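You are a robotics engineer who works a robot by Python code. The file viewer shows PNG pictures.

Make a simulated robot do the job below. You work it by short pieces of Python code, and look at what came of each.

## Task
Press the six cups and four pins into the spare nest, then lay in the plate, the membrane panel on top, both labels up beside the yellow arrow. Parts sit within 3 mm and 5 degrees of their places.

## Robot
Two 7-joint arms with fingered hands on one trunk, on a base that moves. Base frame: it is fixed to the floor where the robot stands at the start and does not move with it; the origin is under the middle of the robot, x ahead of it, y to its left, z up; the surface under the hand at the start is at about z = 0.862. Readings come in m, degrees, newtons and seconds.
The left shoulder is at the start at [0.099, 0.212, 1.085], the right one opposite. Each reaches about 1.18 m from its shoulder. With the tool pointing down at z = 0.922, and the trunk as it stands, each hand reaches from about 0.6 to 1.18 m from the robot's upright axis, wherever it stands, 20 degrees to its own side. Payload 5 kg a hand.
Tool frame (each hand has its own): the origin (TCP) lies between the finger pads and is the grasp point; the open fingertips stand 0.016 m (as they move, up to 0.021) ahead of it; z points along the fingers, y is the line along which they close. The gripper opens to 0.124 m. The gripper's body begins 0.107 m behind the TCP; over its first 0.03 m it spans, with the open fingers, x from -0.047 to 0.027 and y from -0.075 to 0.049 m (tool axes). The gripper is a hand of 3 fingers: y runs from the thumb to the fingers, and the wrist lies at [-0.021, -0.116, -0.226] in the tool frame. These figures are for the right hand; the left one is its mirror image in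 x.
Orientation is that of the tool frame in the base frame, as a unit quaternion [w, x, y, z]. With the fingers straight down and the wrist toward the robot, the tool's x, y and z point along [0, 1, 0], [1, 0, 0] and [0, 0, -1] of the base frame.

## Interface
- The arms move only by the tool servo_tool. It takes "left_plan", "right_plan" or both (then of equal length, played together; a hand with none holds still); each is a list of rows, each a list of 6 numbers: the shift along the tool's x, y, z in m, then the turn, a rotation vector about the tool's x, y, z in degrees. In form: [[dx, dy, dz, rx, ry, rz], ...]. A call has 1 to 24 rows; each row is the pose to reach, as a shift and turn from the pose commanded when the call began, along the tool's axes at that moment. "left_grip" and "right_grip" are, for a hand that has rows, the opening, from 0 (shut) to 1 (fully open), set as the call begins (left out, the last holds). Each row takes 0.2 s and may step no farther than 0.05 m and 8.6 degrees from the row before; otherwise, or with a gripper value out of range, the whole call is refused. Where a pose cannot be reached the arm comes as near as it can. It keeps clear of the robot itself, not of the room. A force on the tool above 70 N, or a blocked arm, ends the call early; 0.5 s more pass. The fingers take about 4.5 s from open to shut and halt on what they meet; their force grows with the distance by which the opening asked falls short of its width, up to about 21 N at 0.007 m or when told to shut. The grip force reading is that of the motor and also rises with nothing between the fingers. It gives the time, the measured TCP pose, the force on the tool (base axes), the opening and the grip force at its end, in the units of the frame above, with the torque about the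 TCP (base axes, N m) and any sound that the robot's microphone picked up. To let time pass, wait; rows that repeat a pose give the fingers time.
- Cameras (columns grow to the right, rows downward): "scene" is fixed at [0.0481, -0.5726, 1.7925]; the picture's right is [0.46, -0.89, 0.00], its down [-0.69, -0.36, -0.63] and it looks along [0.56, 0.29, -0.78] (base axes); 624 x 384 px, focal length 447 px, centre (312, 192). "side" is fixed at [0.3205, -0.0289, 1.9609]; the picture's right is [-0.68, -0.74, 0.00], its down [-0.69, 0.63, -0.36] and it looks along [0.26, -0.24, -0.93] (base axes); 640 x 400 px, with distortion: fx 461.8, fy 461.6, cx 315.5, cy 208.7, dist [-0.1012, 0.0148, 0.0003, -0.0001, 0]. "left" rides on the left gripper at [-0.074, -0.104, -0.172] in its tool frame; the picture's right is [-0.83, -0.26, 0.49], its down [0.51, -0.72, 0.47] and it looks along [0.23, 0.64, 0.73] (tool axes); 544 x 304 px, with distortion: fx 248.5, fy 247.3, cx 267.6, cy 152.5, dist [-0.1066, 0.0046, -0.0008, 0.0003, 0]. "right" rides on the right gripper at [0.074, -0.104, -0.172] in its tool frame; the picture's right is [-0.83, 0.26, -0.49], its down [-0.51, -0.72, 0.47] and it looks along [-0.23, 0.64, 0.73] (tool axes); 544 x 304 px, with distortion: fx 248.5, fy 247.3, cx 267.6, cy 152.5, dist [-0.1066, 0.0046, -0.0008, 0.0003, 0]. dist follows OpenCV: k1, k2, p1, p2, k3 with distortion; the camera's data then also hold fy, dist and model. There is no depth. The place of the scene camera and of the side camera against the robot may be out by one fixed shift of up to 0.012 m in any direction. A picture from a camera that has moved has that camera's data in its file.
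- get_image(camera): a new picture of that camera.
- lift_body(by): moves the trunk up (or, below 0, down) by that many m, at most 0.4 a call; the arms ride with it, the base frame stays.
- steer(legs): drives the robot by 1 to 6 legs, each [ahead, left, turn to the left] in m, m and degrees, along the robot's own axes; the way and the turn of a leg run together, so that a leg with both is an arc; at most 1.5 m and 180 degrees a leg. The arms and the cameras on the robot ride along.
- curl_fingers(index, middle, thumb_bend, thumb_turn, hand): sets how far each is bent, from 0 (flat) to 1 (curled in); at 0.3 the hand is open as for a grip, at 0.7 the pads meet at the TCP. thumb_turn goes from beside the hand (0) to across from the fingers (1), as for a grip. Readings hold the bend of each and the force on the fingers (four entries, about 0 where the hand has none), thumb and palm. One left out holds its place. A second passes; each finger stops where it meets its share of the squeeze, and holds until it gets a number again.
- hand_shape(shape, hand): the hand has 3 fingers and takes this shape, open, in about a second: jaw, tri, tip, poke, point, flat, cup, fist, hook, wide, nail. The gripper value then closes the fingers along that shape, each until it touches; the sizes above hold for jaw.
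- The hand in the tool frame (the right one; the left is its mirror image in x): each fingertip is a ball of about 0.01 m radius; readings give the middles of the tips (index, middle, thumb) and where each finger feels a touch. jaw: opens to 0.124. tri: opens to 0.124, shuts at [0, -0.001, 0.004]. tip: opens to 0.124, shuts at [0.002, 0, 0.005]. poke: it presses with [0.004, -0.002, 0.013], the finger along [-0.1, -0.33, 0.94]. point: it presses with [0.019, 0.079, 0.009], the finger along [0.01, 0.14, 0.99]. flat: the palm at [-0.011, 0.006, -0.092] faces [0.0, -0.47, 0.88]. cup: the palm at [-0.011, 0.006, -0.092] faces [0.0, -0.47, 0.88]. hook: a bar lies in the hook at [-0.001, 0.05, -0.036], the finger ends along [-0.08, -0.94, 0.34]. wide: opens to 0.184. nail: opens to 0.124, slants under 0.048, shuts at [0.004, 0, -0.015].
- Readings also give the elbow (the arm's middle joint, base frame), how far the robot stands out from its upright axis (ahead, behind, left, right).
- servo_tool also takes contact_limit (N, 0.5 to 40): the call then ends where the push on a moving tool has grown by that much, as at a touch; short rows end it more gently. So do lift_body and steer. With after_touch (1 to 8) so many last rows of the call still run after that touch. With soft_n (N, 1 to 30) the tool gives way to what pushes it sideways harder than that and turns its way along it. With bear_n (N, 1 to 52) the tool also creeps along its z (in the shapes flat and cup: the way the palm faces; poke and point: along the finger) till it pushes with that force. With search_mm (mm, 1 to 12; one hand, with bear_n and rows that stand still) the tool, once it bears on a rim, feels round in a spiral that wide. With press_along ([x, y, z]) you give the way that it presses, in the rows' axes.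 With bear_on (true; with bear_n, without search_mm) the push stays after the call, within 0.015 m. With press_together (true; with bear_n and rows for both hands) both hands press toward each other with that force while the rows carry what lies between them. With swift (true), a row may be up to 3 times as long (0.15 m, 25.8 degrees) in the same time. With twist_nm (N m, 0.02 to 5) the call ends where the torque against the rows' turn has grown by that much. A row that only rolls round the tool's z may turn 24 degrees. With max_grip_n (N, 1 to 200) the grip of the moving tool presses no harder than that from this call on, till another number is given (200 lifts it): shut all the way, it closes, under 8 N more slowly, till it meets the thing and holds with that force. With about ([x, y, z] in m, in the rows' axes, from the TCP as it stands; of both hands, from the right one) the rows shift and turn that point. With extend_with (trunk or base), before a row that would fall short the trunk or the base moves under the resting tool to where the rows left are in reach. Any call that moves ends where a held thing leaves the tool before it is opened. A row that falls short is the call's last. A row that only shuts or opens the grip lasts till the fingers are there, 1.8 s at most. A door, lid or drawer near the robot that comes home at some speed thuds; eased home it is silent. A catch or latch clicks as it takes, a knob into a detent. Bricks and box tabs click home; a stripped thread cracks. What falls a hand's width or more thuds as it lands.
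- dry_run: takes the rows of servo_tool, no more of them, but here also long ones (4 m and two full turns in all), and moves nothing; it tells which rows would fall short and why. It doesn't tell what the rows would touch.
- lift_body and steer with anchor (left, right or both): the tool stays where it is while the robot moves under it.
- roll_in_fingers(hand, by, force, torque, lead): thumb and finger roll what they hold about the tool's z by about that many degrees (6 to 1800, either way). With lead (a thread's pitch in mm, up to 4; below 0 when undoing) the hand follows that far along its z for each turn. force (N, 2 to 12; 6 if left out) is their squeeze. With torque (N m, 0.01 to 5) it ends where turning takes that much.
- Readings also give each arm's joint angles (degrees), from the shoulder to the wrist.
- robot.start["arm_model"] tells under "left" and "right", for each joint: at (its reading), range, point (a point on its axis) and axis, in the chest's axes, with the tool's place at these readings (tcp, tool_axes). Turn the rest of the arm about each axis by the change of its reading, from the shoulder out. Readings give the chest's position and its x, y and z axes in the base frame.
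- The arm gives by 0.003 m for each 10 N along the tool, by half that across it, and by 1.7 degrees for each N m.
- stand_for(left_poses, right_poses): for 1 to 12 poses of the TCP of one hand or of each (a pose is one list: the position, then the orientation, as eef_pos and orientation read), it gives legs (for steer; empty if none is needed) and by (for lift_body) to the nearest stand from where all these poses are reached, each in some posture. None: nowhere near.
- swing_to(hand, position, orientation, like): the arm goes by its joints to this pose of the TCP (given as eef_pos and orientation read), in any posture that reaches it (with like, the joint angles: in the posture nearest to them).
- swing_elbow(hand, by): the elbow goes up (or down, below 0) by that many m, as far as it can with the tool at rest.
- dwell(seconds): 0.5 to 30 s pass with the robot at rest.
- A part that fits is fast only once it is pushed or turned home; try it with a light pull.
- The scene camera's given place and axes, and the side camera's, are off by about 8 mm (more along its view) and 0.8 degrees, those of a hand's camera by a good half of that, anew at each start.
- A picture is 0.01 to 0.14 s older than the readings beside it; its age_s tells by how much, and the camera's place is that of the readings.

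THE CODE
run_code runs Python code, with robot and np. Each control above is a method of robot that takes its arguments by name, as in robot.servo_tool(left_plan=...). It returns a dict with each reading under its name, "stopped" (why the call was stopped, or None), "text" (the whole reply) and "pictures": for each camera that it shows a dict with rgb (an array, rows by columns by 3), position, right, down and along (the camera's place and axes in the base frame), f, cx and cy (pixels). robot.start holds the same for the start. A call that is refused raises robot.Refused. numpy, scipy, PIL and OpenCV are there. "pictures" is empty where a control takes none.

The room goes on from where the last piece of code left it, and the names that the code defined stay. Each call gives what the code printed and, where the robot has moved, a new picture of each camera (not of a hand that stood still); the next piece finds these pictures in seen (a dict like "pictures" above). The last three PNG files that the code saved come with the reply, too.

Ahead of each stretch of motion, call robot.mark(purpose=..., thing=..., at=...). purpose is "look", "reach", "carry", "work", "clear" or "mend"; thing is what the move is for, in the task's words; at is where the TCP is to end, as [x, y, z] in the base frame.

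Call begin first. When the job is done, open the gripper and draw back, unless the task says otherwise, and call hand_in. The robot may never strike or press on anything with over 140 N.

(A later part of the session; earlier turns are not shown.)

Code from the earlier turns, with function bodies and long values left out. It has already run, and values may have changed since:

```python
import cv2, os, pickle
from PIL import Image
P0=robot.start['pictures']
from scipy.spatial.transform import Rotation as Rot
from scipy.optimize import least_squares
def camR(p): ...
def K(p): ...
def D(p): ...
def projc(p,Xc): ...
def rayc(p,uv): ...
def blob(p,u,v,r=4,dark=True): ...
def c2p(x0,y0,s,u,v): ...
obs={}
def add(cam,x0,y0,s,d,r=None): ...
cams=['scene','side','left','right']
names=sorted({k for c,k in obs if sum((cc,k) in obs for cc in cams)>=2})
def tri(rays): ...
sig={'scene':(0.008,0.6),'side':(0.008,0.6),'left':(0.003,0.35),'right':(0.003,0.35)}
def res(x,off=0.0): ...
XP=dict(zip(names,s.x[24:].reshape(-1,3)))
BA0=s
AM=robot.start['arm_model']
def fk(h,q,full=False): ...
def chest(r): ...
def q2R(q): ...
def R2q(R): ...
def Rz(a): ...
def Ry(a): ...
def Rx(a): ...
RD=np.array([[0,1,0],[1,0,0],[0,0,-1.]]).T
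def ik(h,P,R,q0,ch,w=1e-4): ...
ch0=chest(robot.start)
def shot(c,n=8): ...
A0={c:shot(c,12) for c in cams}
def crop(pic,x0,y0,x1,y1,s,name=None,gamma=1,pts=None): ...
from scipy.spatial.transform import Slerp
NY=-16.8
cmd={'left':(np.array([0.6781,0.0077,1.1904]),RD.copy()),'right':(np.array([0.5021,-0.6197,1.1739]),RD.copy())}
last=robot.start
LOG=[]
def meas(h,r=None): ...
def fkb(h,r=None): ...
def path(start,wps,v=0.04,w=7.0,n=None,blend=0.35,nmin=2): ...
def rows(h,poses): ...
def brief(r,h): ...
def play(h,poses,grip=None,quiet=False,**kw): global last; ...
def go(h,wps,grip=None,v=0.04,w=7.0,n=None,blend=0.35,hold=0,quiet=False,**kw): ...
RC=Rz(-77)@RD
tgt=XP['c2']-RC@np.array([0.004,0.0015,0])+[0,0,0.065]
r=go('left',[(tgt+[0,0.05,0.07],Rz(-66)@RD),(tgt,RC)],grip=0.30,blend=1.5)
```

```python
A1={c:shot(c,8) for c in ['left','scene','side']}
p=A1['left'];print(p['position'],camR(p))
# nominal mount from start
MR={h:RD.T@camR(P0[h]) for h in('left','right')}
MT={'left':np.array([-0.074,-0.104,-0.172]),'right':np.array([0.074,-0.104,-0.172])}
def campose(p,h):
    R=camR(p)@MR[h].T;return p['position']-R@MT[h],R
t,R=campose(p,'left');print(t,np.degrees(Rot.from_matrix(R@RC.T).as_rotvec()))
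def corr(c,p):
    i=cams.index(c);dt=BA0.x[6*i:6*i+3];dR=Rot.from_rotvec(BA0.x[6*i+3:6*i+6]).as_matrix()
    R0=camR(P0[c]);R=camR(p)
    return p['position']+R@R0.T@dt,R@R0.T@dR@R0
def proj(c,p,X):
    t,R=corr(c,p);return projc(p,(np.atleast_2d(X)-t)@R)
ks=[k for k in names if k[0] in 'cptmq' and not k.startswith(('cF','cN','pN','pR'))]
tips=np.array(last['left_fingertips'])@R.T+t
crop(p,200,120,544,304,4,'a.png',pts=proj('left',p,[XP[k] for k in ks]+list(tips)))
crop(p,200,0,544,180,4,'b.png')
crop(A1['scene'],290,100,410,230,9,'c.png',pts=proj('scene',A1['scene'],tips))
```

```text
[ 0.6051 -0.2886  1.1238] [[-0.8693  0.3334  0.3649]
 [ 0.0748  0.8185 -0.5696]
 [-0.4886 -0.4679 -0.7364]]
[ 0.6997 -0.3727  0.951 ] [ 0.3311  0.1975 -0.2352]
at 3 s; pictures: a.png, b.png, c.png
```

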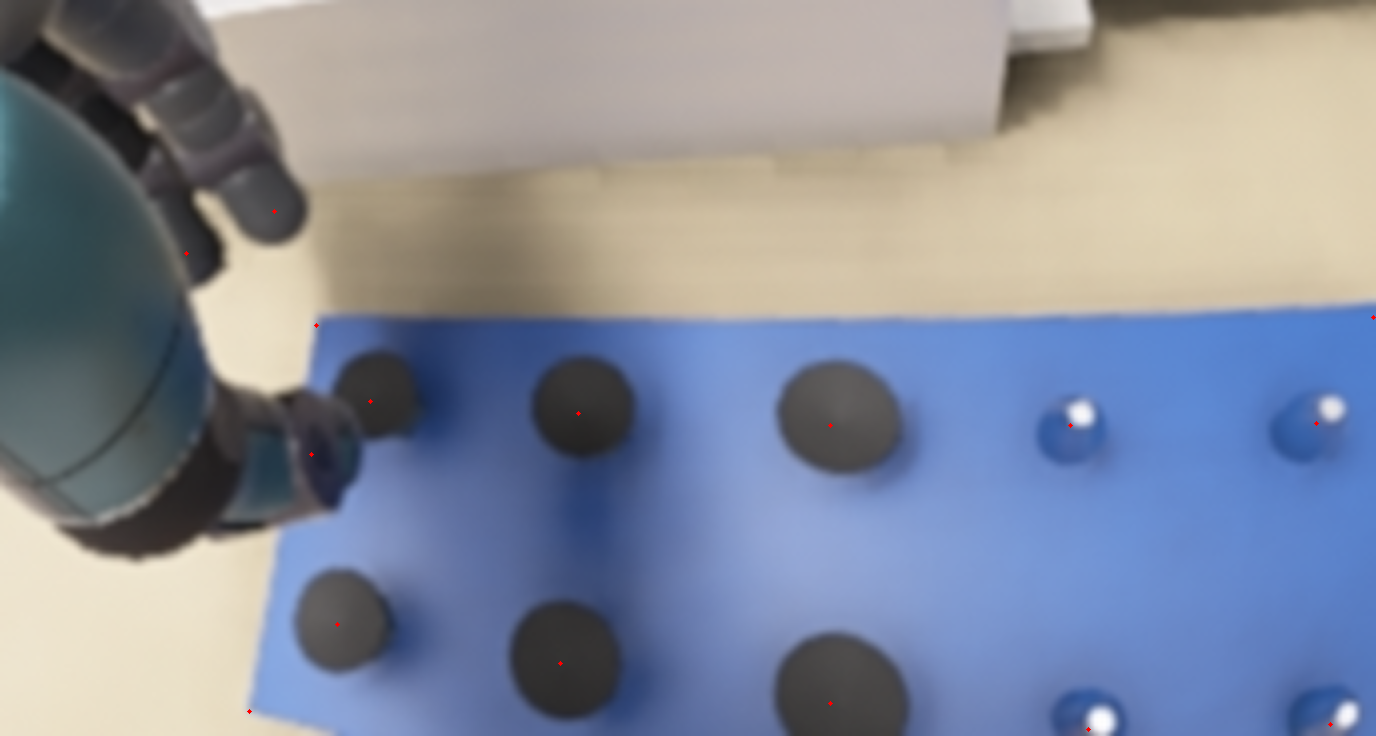

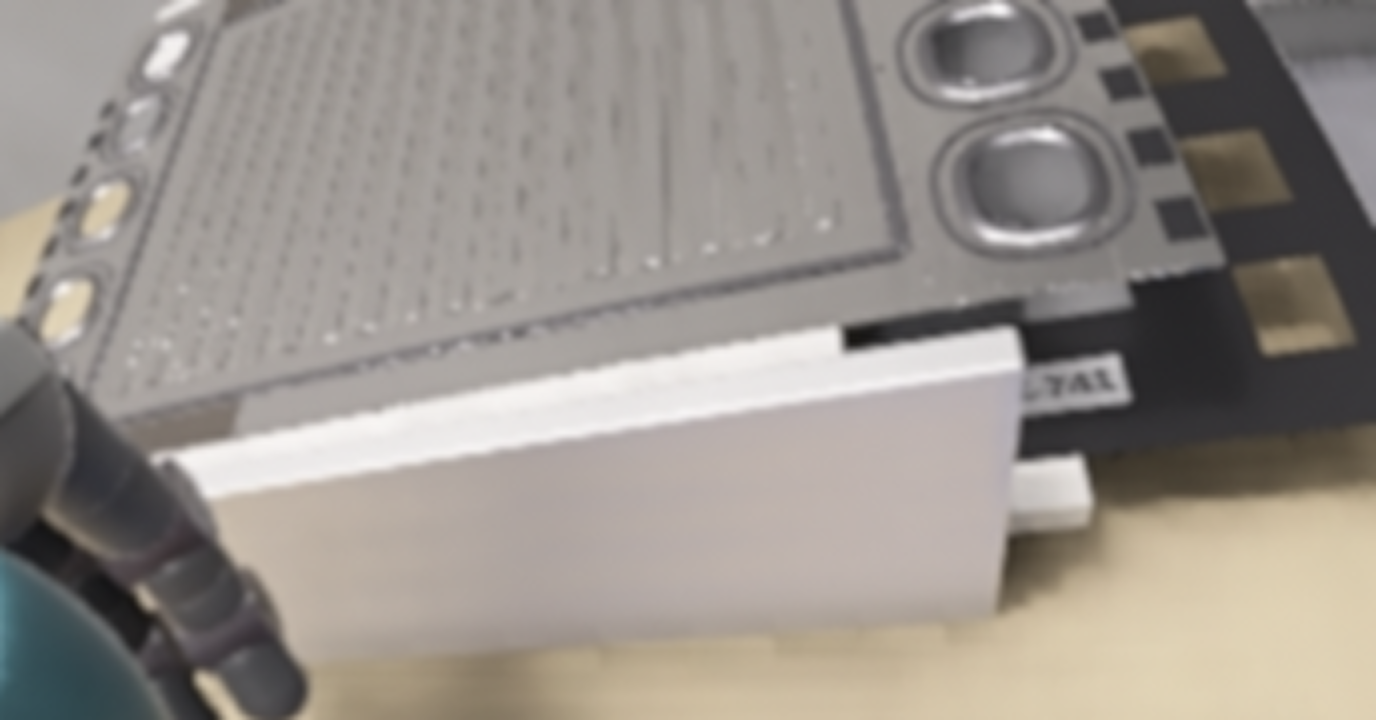

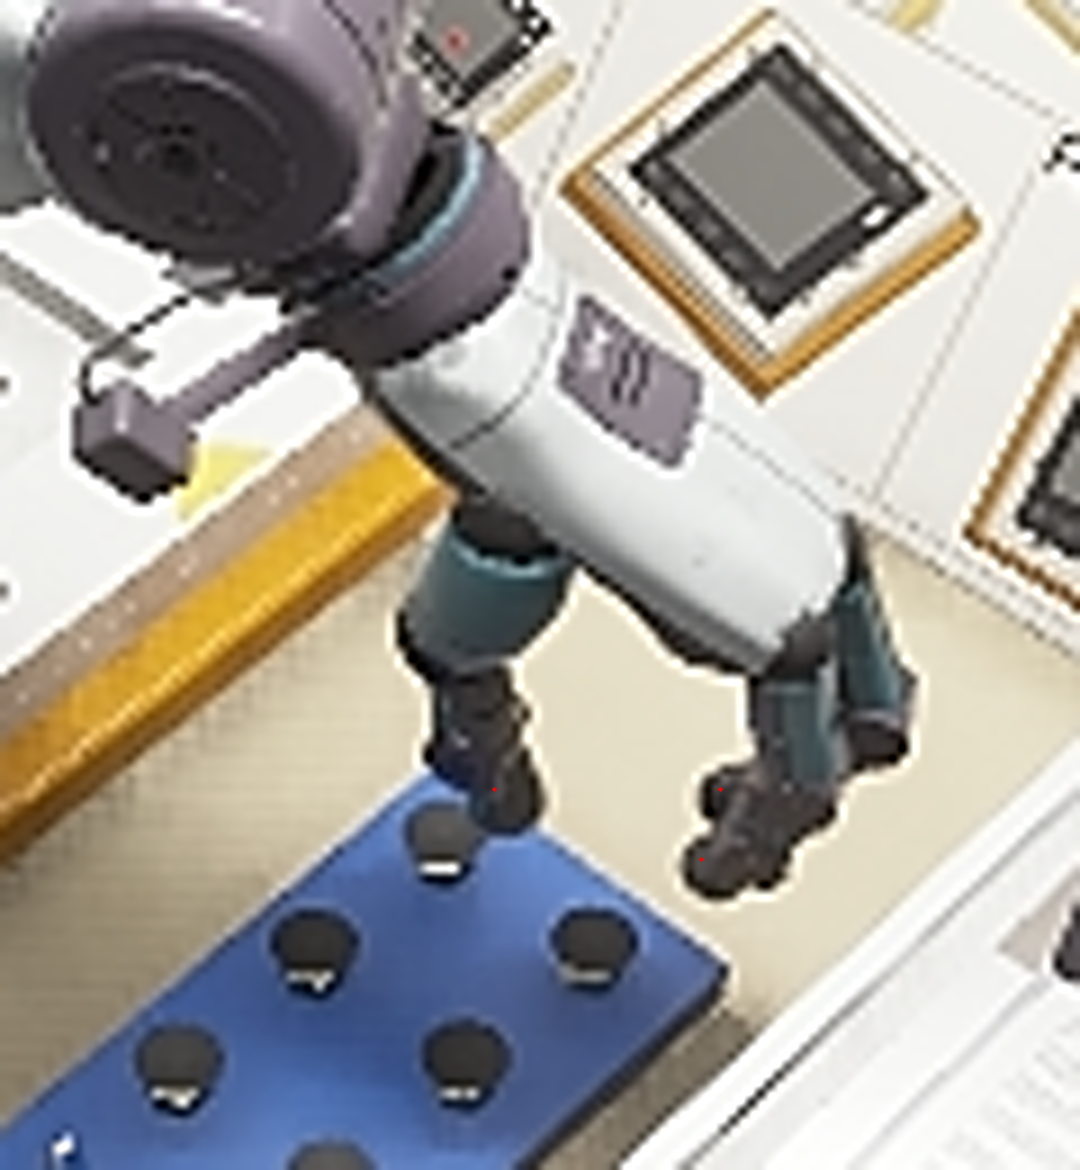

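```python
from scipy import ndimage as ndi
def toolpose(h,p=None,r=None):
    a=[meas(h,r),fkb(h,r)]
    if p is not None:a.append(campose(p,h))
    return np.mean([x[0] for x in a],0),Rot.from_matrix([x[1] for x in a]).mean().as_matrix()
views={'scene':dict(cam='scene',p=A0['scene']),'side':dict(cam='side',p=A0['side']),
 'L0':dict(cam='left',p=A0['left'],T=toolpose('left',P0['left'],robot.start)),
 'R0':dict(cam='right',p=A0['right'],T=toolpose('right',P0['right'],robot.start)),
 'L1':dict(cam='left',p=A1['left'],T=toolpose('left',A1['left']))}
OB={}
for (c,k),q in obs.items():
    vn={'left':'L0','right':'R0'}.get(c,c)
    sg=0.25 if k[0] in 'hs' or k[:2] in('pN','pR') else 0.5
    if k[0]=='m': sg=0.7
    if k in names: OB[(vn,k)]=(q,sg)
def circ(p,t,R,X,r0,chan=None,sign=1,angs=None,dr=0.004):
    # fit a circle in the horizontal plane through X; sign=+1: brighter outside
    g=p['f32'].mean(2) if chan is None else p['f32'][:,:,chan]
    c=np.array(X,float);angs=np.radians(np.arange(0,360,6) if angs is None else angs)
    for it in range(3):
        rs=np.linspace(max(r0-dr,0.0005),r0+dr,61);pts=[]
        for a in angs:
            d=np.array([np.cos(a),np.sin(a),0]);uv=projc(p,(c+rs[:,None]*d-t)@R)
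            if uv.min()<0 or uv[:,0].max()>g.shape[1]-1 or uv[:,1].max()>g.shape[0]-1: continue
            pr=ndi.gaussian_filter1d(ndi.map_coordinates(g,[uv[:,1],uv[:,0]],order=1),4,order=1,mode='nearest')*sign
            pts.append(c+rs[pr.argmax()]*d)
        pts=np.array(pts)
        s=least_squares(lambda x:(np.linalg.norm(pts[:,:2]-x[:2],axis=1)-x[2])/0.0002,[c[0],c[1],r0],loss='cauchy')
        c[:2]=s.x[:2];r0=s.x[2];dr=min(dr,0.003)
    return c,r0,projc(p,(c-t)@R)[0],np.median(np.abs(s.fun))*0.2
t,R=corr('left',A1['left'])
for k in['c1','c2','c3','c4','c5','c6']:
    c,r0,uv,e=circ(A1['left'],t,R,XP[k],0.0125,2);print(k,c,round(r0,4),uv,round(e,2));OB[('L1',k)]=(uv,0.3 if k!='c2' else 0.6)
for k,(u,v) in dict(p2=(1081,412),p4=(1332,408),p1=(1101,720),p3=(1346,714),tFR=(318,316),tFL=(249,705)).items(): OB[('L1',k)]=(np.array(c2p(200,120,4,u,v)),0.6)
for k,(u,v) in dict(mN1=(1032,183),mN2=(985,47),qN1=(1292,306),mNL=(1225,266),mF2=(106,210)).items(): OB[('L1',k)]=(np.array(c2p(200,0,4,u,v)),1.0)
ft=np.array(last['left_fingertips'])
TIP=[('scene','L1',ft[0],np.array(c2p(290,100,9,713,868)),0.5),('scene','L1',ft[2],np.array(c2p(290,100,9,507,799)),0.5),('L1','L1',ft[0],np.array(c2p(200,120,4,272,209)),0.7)]
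def nestmodel(n):
    x,y,yaw,zt,zf,a,b,su,s1,s2,pu,pv,pw,u1,u2,L,W,ru,rv=n
    m=dict(hFL=(a,b,zf),hFM=(a,0,zf),hFR=(a,-b,zf),hNL=(-a,b,zf),hNM=(-a,0,zf),hNR=(-a,-b,zf),pNL=(-pu,pv,zt),pNR=(-pu,-pv,zt),pRF=(u1,-pw,zt),pRN=(u2,-pw,zt),
      cFL=(L,W,zt),cFR=(L,-W,zt),cNL=(-L,W,zt),cNR=(-L,-W,zt),rFL=(ru,rv,zt),rFR=(ru,-rv,zt))
    for i,v in enumerate([s2,s1,0,-s1,-s2]): m['sF%d'%(i+1)]=(su,v,zt);m['sN%d'%(i+1)]=(-su,v,zt)
    R=Rz(yaw);return {k:R@np.array(v)+[x,y,0] for k,v in m.items()}
def traymodel(n):
    x,y,yaw,zt,zc,zp,e,c0,d,p0,p1,L,W=n
    m=dict(c1=(c0,e,zc),c2=(c0,-e,zc),c3=(c0-d,e,zc),c4=(c0-d,-e,zc),c5=(c0-2*d,e,zc),c6=(c0-2*d,-e,zc),p1=(p0,e,zp),p2=(p0,-e,zp),p3=(p1,e,zp),p4=(p1,-e,zp),tFL=(L,W,zt),tFR=(L,-W,zt),tNR=(-L,-W,zt))
    R=Rz(yaw);return {k:R@np.array(v)+[x,y,0] for k,v in m.items()}
def sheetmodel(n,pre,su,s1,s2,L,W):
    x,y,yaw,z=n;m={pre+'NL':(-L,W,z),pre+'NR':(-L,-W,z),pre+'FL':(L,W,z),pre+'FR':(L,-W,z)}
    for i,v in enumerate([s2,s1,0,-s1,-s2]): m[pre+'F%d'%(i+1)]=(su,v,z);m[pre+'N%d'%(i+1)]=(-su,v,z)
    R=Rz(yaw);return {k:R@np.array(v)+[x,y,0] for k,v in m.items()}
for k in['qNR','qN5','mNR','mFR']: OB[('side',k)]=(obs[('side',k)],0.6)
S0=np.r_[0.767,-0.03,-16.8,0.906,0.89,0.0707,0.0707,0.1425,0.0535,0.1025,0.178,0.0887,0.1445,0,-0.1,0.21,0.17,0.105,0.115, 0.634,-0.319,-16.8,0.8665,0.8845,0.889,0.0283,0.083,0.055,-0.073,-0.118,0.128,0.055, 0.618,-0.594,-16.8,0.947, 0.552,-0.58,-16.8,0.888, 0.17,0.1375]
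def model(s):
    m=nestmodel(s[:19]);m.update(traymodel(s[19:32]));m.update(sheetmodel(s[32:36],'m',*s[7:10],*s[40:42]));m.update(sheetmodel(s[36:40],'q',*s[7:10],*s[40:42]));return m
rv=lambda x:Rot.from_rotvec(x).as_matrix()
def camfrom(c,cal,T=None):
    if T is None: return P0[c]['position']+cal[:3],rv(cal[3:])@camR(P0[c])
    return T[0]+T[1]@(MT[c]+cal[:3]),T[1]@rv(cal[3:])@MR[c]
def runBA():
    global CAL,SM,M,VT
    hv=[v for v in views if 'T' in views[v]]
    def unpack(x):
        cal={c:x[6*i:6*i+6] for i,c in enumerate(cams)};o=24
        e={v:x[o+6*i:o+6*i+6] for i,v in enumerate(hv)};o+=6*len(hv)
        T={v:(views[v]['T'][0]+e[v][:3],rv(e[v][3:])@views[v]['T'][1]) for v in hv}
        return cal,e,T,x[o:]
    def f(x):
        cal,e,T,s=unpack(x);m=model(s);r=[];CP={}
        for v,w in views.items():
            t,R=CP[v]=camfrom(w['cam'],cal[w['cam']],T.get(v));ks=[k for (a,k) in OB if a==v]
            r.append(((projc(w['p'],(np.array([m[k] for k in ks])-t)@R)-np.array([OB[(v,k)][0] for k in ks]))/np.array([OB[(v,k)][1] for k in ks])[:,None]).ravel())
        for v,hvn,x3,uv,sg in TIP:
            t,R=CP[v];r.append((projc(views[v]['p'],(T[hvn][0]+T[hvn][1]@x3-t)@R)[0]-uv)/sg)
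        for c in cams: r+= [cal[c][:3]/sig[c][0],np.degrees(cal[c][3:])/sig[c][1]]
        for v in hv: r+=[e[v][:3]/0.0006,np.degrees(e[v][3:])/0.1]
        return np.concatenate(r)
    s=least_squares(f,np.r_[np.zeros(24+6*len(hv)),S0],loss='soft_l1',x_scale='jac')
    CAL,e,VT,SM=unpack(s.x);M=model(SM)
    print('cost',s.cost,len(s.fun))
    for c in cams:print(c,CAL[c][:3],np.degrees(CAL[c][3:]))
    for v in hv:print(v,e[v][:3],np.degrees(e[v][3:]),VT[v][0])
    print('nest',SM[:19]);print('tray',SM[19:32]);print('sheets',SM[32:])
runBA()
print(M['c2'],M['hFR'])
```

```text
c1 [ 0.7201 -0.3202  0.885 ] 0.0124 [284.2552 274.4788] 0.11
c2 [ 0.7039 -0.3743  0.8846] 0.0128 [292.783  218.8043] 0.29
c3 [ 0.6666 -0.3041  0.8848] 0.0125 [340.5822 284.3679] 0.09
c4 [ 0.6503 -0.359   0.8845] 0.0124 [345.1351 221.0299] 0.09
c5 [ 0.613  -0.2879  0.8844] 0.0126 [409.6503 294.3005] 0.07
c6 [ 0.5965 -0.3428  0.8842] 0.0126 [409.0542 223.6221] 0.11
cost 144.6370594238081 416
scene [-0.0068 -0.0025 -0.004 ] [-0.2907  0.1637 -0.7941]
side [ 0.0012 -0.009  -0.0049] [0.0565 0.0326 0.0783]
left [-0.     -0.004  -0.0034] [ 0.2897  0.3597 -0.4761]
right [ 0.0013  0.0007 -0.0025] [0.0202 0.108  0.7343]
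L0 [-0.0001 -0.      0.    ] [ 0.0403  0.0158 -0.0116] [0.6779 0.0077 1.1905]
R0 [0.     0.     0.0001] [ 0.0071  0.0078 -0.0306] [ 0.502  -0.6198  1.174 ]
L1 [ 0.0001  0.     -0.    ] [-0.0048  0.0192  0.0349] [ 0.6994 -0.3724  0.95  ]
nest [  0.762   -0.0288 -16.866    0.915    0.8976   0.0702   0.0713   0.1409   0.0527   0.101    0.1773   0.0876   0.1445  -0.      -0.1003   0.2061   0.1697
   0.1036   0.114 ]
tray [  0.6152  -0.3157 -16.7347   0.8739   0.8915   0.8968   0.028    0.0969   0.0549  -0.0578  -0.1027   0.1273   0.0544]
sheets [  0.6131  -0.5893 -16.7911   0.9523   0.5488  -0.576  -16.948    0.8946   0.1691   0.1338]
[ 0.7    -0.3703  0.8915] [ 0.8085 -0.1174  0.8976]
at 3 s; pictures: none, as the robot has not moved
```

```python
def proj(c,p,X,T=None):
    if c in('left','right') and T is None: T=toolpose(c,p)
    t,R=camfrom(c,CAL[c],T);return projc(p,(np.atleast_2d(X)-t)@R)
off=cmd['left'][0]-VT['L1'][0]
GC=np.array([0.0037,0.0005,0.0018])   # cup top centre in the tool frame
tgt=M['c2']-RC@GC
r=go('left',[(tgt+off+[0,0,0.025],RC),(tgt+off,RC)],v=0.02)
p=shot('left',6);T=toolpose('left',p);print(T[0],tgt)
tips=np.array(last['left_fingertips'])@T[1].T+T[0]
crop(p,200,130,400,290,6,'a.png',pts=proj('left',p,[M[k] for k in['c1','c2','c3','c4','c5','c6','tFR','tFL']]+list(tips)))
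ps=shot('scene',6);crop(ps,310,160,400,240,12,'b.png')
pr=shot('right',6);crop(pr,60,40,180,140,10,'c.png')
```

```text
t 4.7 stopped None
   eef_pos [0.6956, -0.3719, 0.8943];   force [0.1, -0.2, -0.8];   wrist_torque [0.0, -0.02, 0.01];   grip_width 0.0385;   grasp_force 0.0;   finger forces [0.1, 0.1, 0.1, 0.1, 0.0, 0.1];   fingertips [[-0.0082, 0.028, 0.0056], [0.0156, 0.029, 0.0041], [0.0, -0.0304, 0.0038]];   bend [0.58, 0.58, 0.58, 1.0];   joint angles [122.9, -0.7, -81.5, 79.4, 83.6, -60.9, 2.8];
   cmd [ 0.6973 -0.3711  0.8929] fk [ 0.697  -0.3707  0.8922] rot err [-0.03  0.23 -0.14]
   + left joints allow a turn about the tool's z of [80.0, -120.0]
[ 0.6962 -0.3709  0.8929] [ 0.6962 -0.3707  0.8933]
at 5 s; pictures: scene, left, side, a.png, b.png, c.png
```

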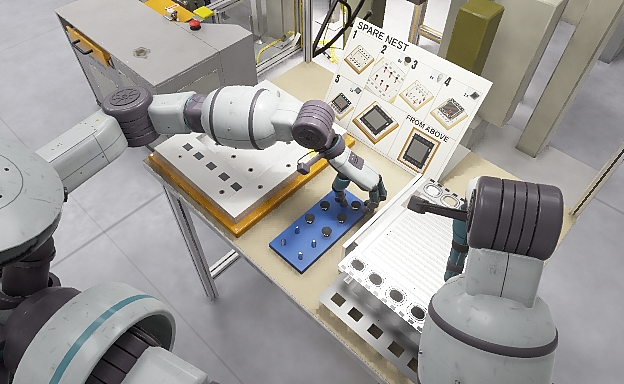

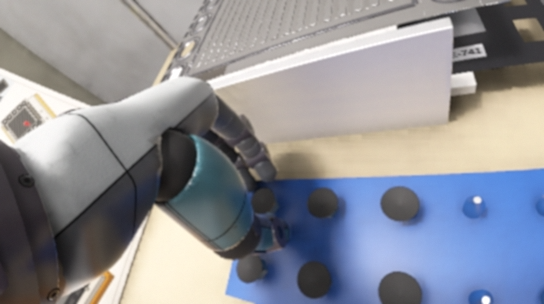

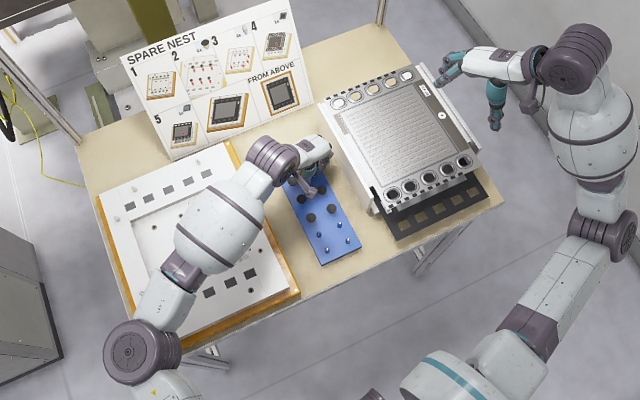

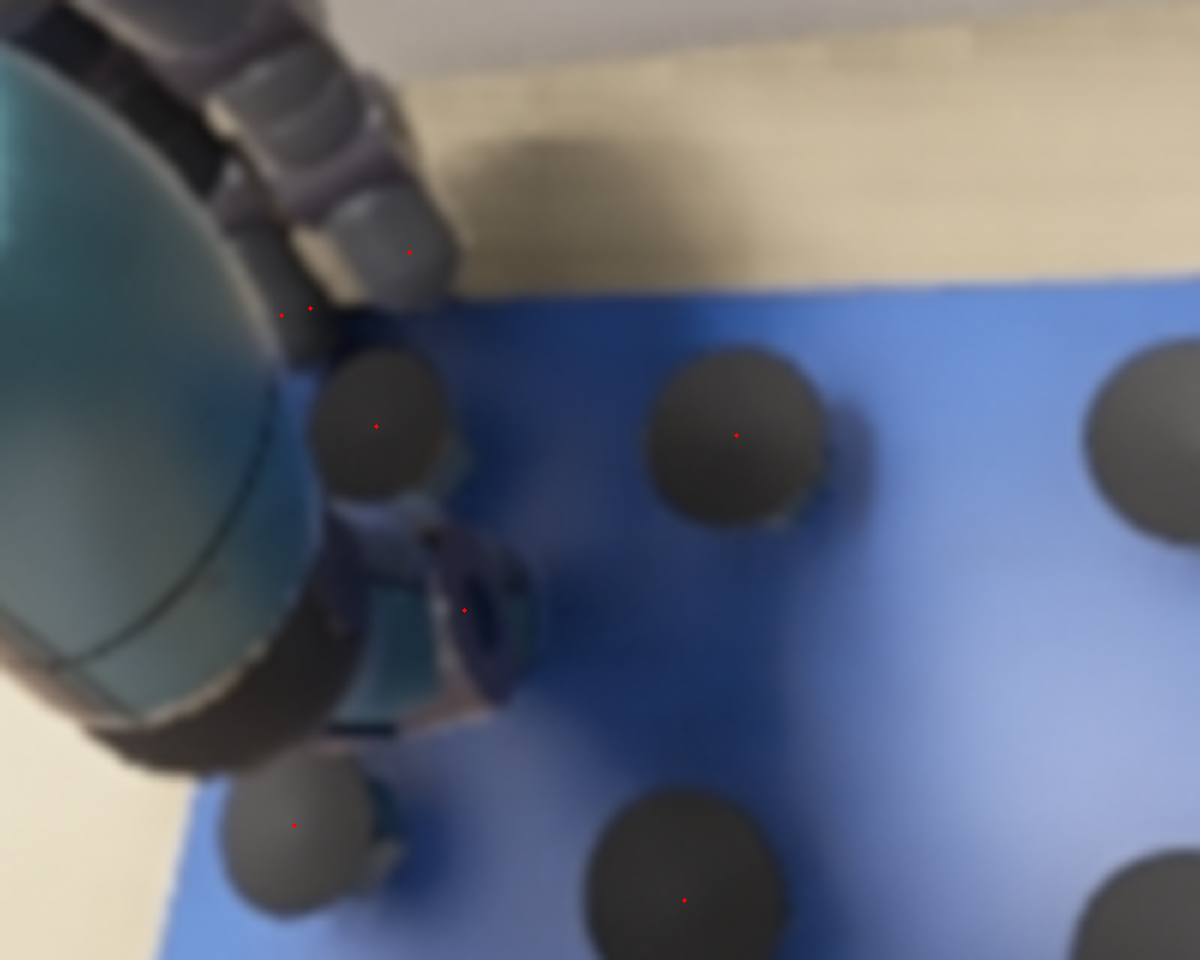

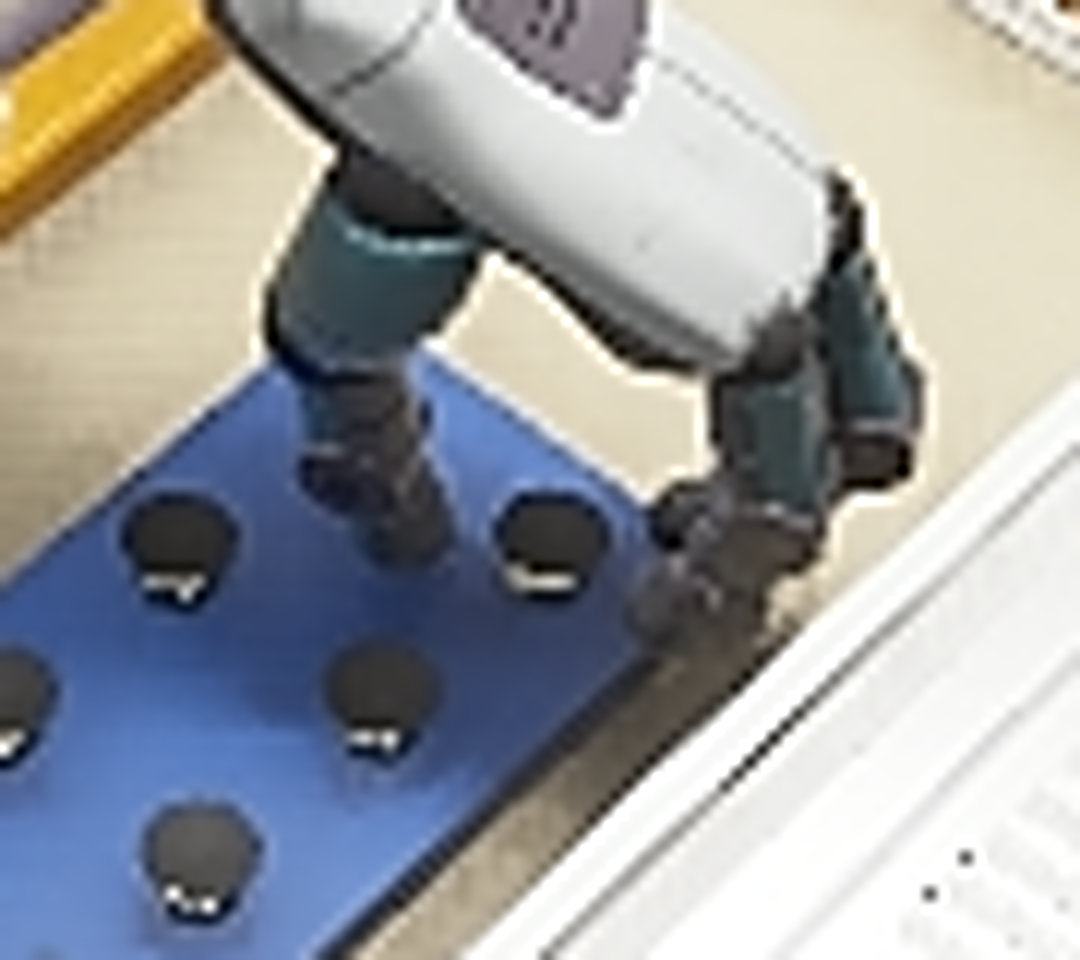

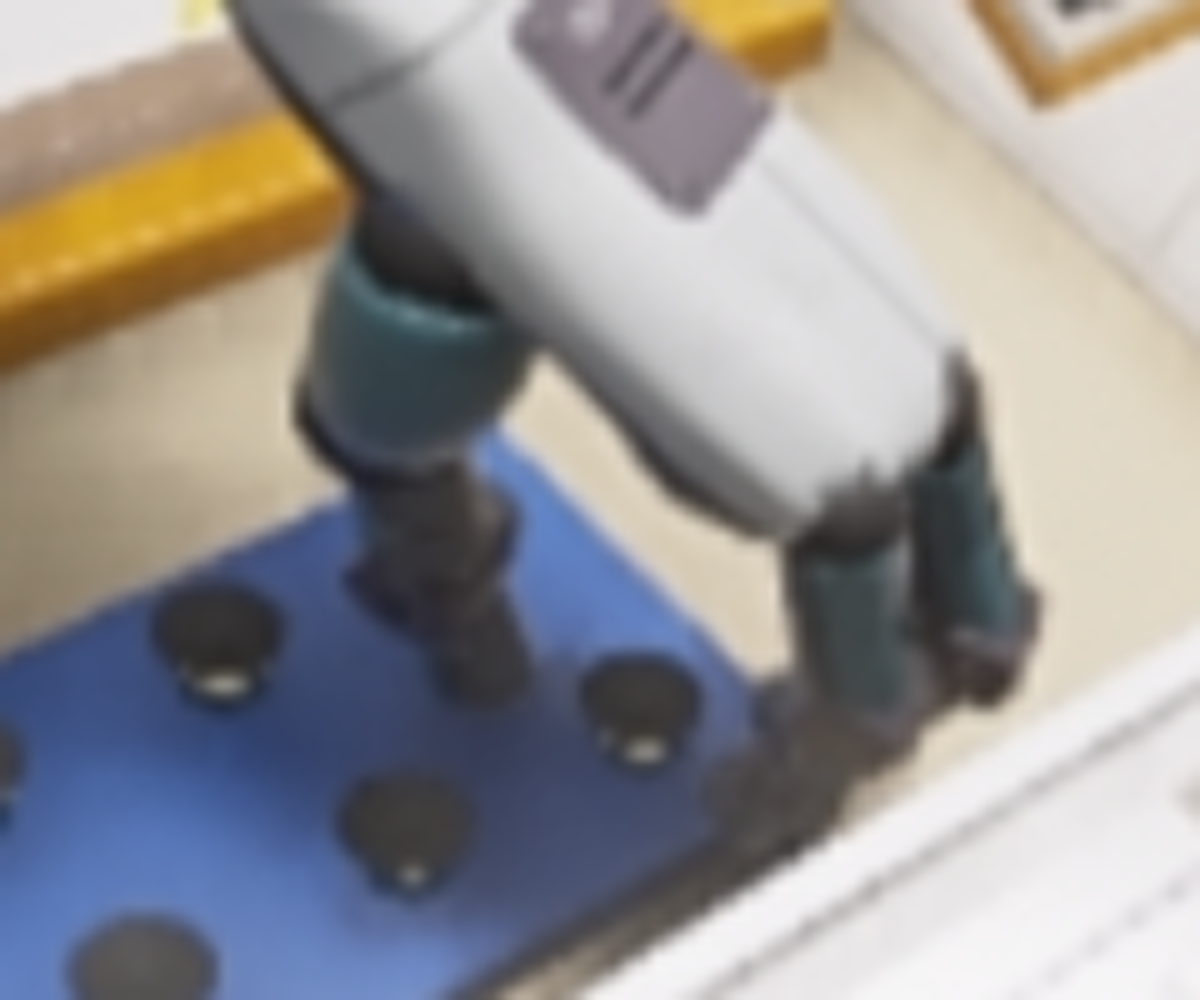

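```python
views['L2']=dict(cam='left',p=p,T=T)
t,R=camfrom('left',CAL['left'],T)
for k in['c2','c3','c4','c5','c6']:
    c,r0,uv,e=circ(p,t,R,M[k],0.0123,2);print(k,c-M[k],round(r0,4),uv,round(e,2));OB[('L2',k)]=(uv,0.3 if k!='c2' else 0.6)
r=play('left',[cmd['left']]*2,grip=0,max_grip_n=12)
p=shot('left',6);crop(p,200,130,400,290,6,'a.png',gamma=0.7)
pr=shot('right',6);crop(pr,60,40,180,140,10,'c.png',gamma=0.7)
```

```text
c2 [-0.0001 -0.0008  0.    ] 0.0123 [262.2439 199.7869] 0.31
c3 [ 0.0002 -0.0004  0.    ] 0.0123 [313.2803 279.0394] 0.09
c4 [ 0.0005 -0.0003  0.    ] 0.0122 [321.5755 201.9313] 0.11
c5 [ 0.0004 -0.0002  0.    ] 0.0124 [399.171  292.5809] 0.03
c6 [ 0.0004 -0.0002  0.    ] 0.0123 [399.2115 202.9564] 0.09
t 6.6 stopped None
   eef_pos [0.6957, -0.3715, 0.8934];   force [-0.7, 1.5, -0.2];   wrist_torque [0.04, 0.0, 0.02];   grip_width 0.015;   grasp_force 12.0;   finger forces [6.9, 5.4, 0.0, 0.1, 10.4, 0.0];   fingertips [[-0.008, 0.0129, 0.0056], [0.0149, 0.0177, 0.0045], [-0.0001, -0.0161, 0.0035]];   bend [0.68, 0.65, 0.65, 1.0];   joint angles [122.9, -0.8, -81.5, 79.3, 83.7, -61.0, 2.7];
   cmd [ 0.6973 -0.3711  0.8929] fk [ 0.6964 -0.3711  0.892 ] rot err [ 0.09  0.24 -0.14]
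   + left_mean force [-0.13, 0.49, 0.01]
   + left_touch [[-0.0048, 0.0102, -0.0001], [0.0127, 0.0118, 0.0011], [0.001, -0.0105, 0.0004]]
   + right_mean force [-0.07, 0.04, 0.15]
   + left joints allow a turn about the tool's z of [80.0, -120.0]
at 7 s; pictures: scene, left, side, a.png, c.png
```

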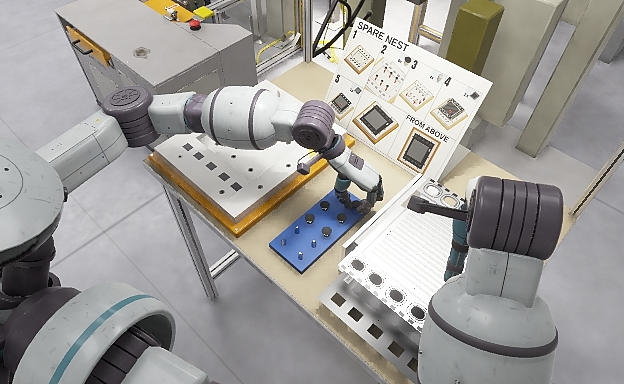

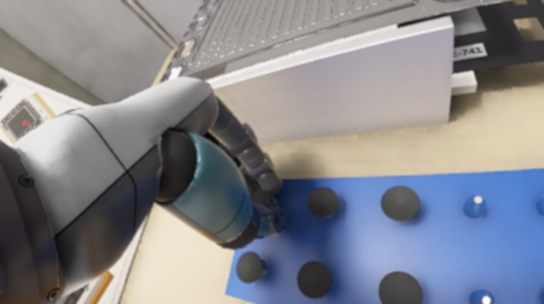

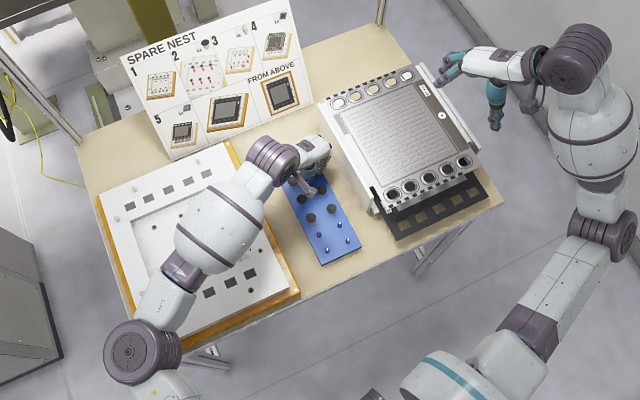

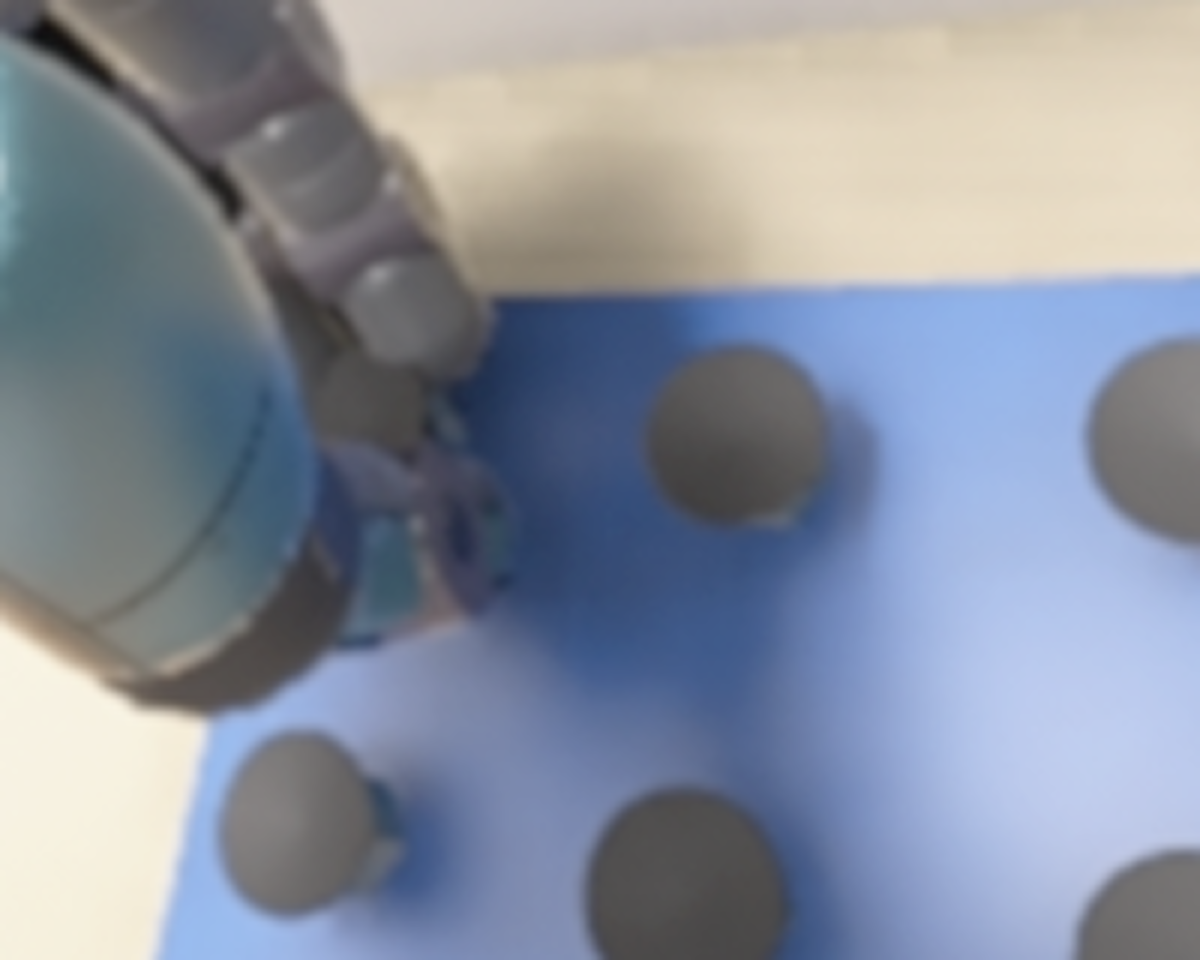

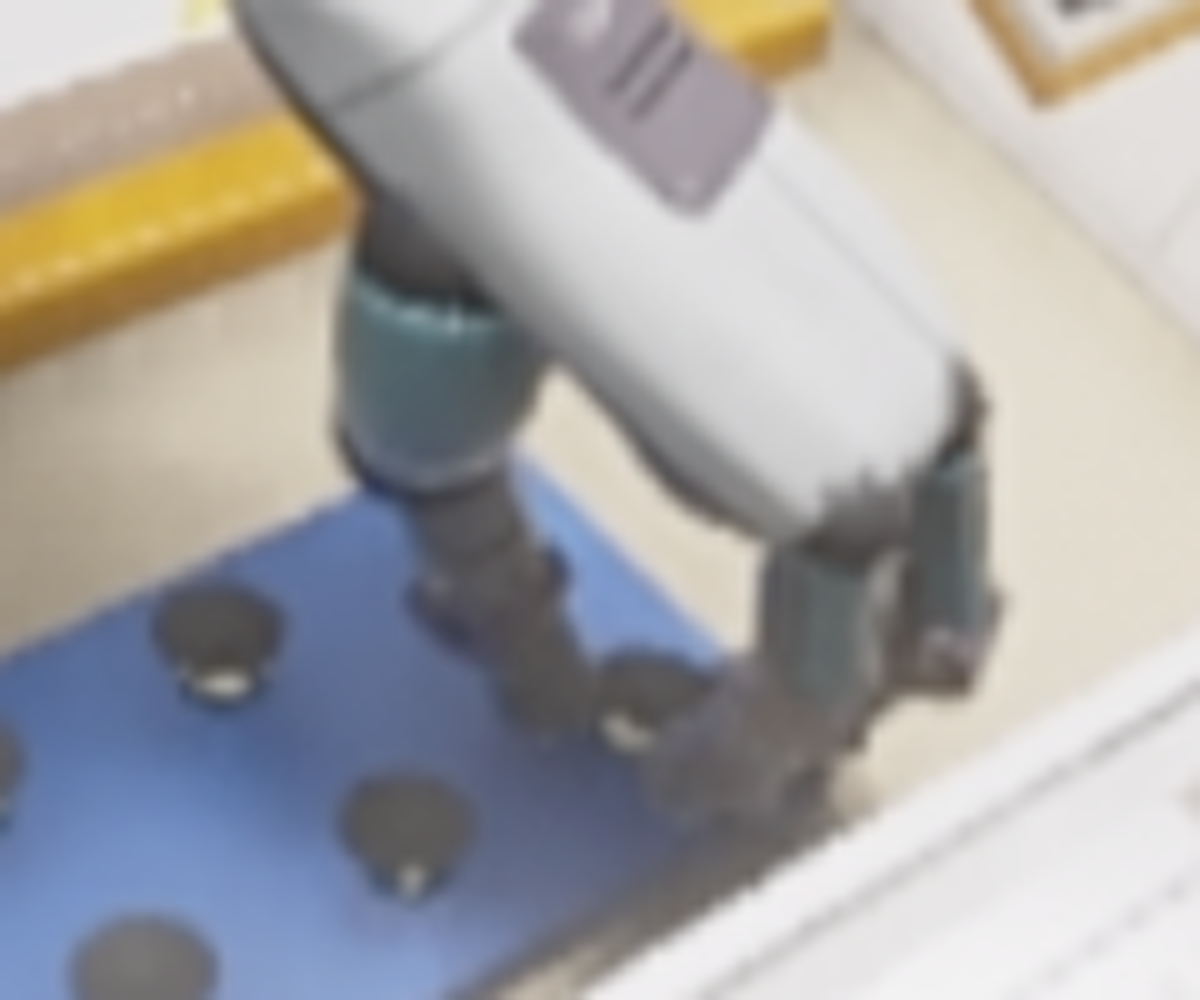

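```python
def circ3(P):
    P=np.array(P);A=2*(P[1:,:2]-P[0,:2]);b=(P[1:,:2]**2).sum(1)-(P[0,:2]**2).sum();c=np.linalg.solve(A,b)
    n=np.cross(P[1]-P[0],P[2]-P[0]);n/=n[2]
    return np.r_[c,P[0,2]-n[:2]@(c-P[0,:2])],np.linalg.norm(P[0,:2]-c),np.degrees(n[:2])
newp=cmd['left'][0]+RC@np.array([0.0008,0.0005,-0.004])
robot.mark(purpose='mend',thing='first cup',at=[float(x) for x in newp])
r=play('left',[cmd['left']],grip=0.22,quiet=True)
r=play('left',[(newp,RC)],quiet=True)
r=play('left',[cmd['left']]*2,grip=0,max_grip_n=14)
print(circ3(r['left_touch']))
p=shot('left',6);crop(p,200,130,400,290,6,'a.png',gamma=0.7)
pr=shot('right',6);crop(pr,60,40,180,140,10,'c.png',gamma=0.7)
```

```text
t 10.0 stopped None
   eef_pos [0.6955, -0.371, 0.8976];   force [0.0, 0.1, 1.7];   wrist_torque [0.02, 0.01, -0.01];   grip_width 0.0169;   grasp_force 9.5;   finger forces [3.7, 3.1, 0.0, 0.0, 7.2, 0.1];   fingertips [[-0.0096, 0.0148, 0.0042], [0.0163, 0.0162, 0.0058], [-0.0011, -0.0187, 0.0034]];   bend [0.67, 0.66, 0.64, 1.0];   joint angles [123.1, -0.8, -81.2, 79.2, 83.9, -61.2, 2.6];
   cmd [ 0.6982 -0.3714  0.8969] fk [ 0.6972 -0.3711  0.8968] rot err [ 0.09  0.24 -0.14]
   + left_mean force [-0.05, -0.22, 0.56]
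   + left_touch [[-0.0057, 0.0093, 0.0067], [0.0125, 0.0099, 0.006], [0.0013, -0.0121, 0.0067]]
   + right_mean force [0.12, -0.02, -0.24]
   + left joints allow a turn about the tool's z of [80.0, -120.0]
(array([0.0037, 0.0005, 0.0065]), np.float64(0.012855419049849902), array([2.1802, 0.7131]))
at 10 s; pictures: scene, left, side, a.png, c.png
```

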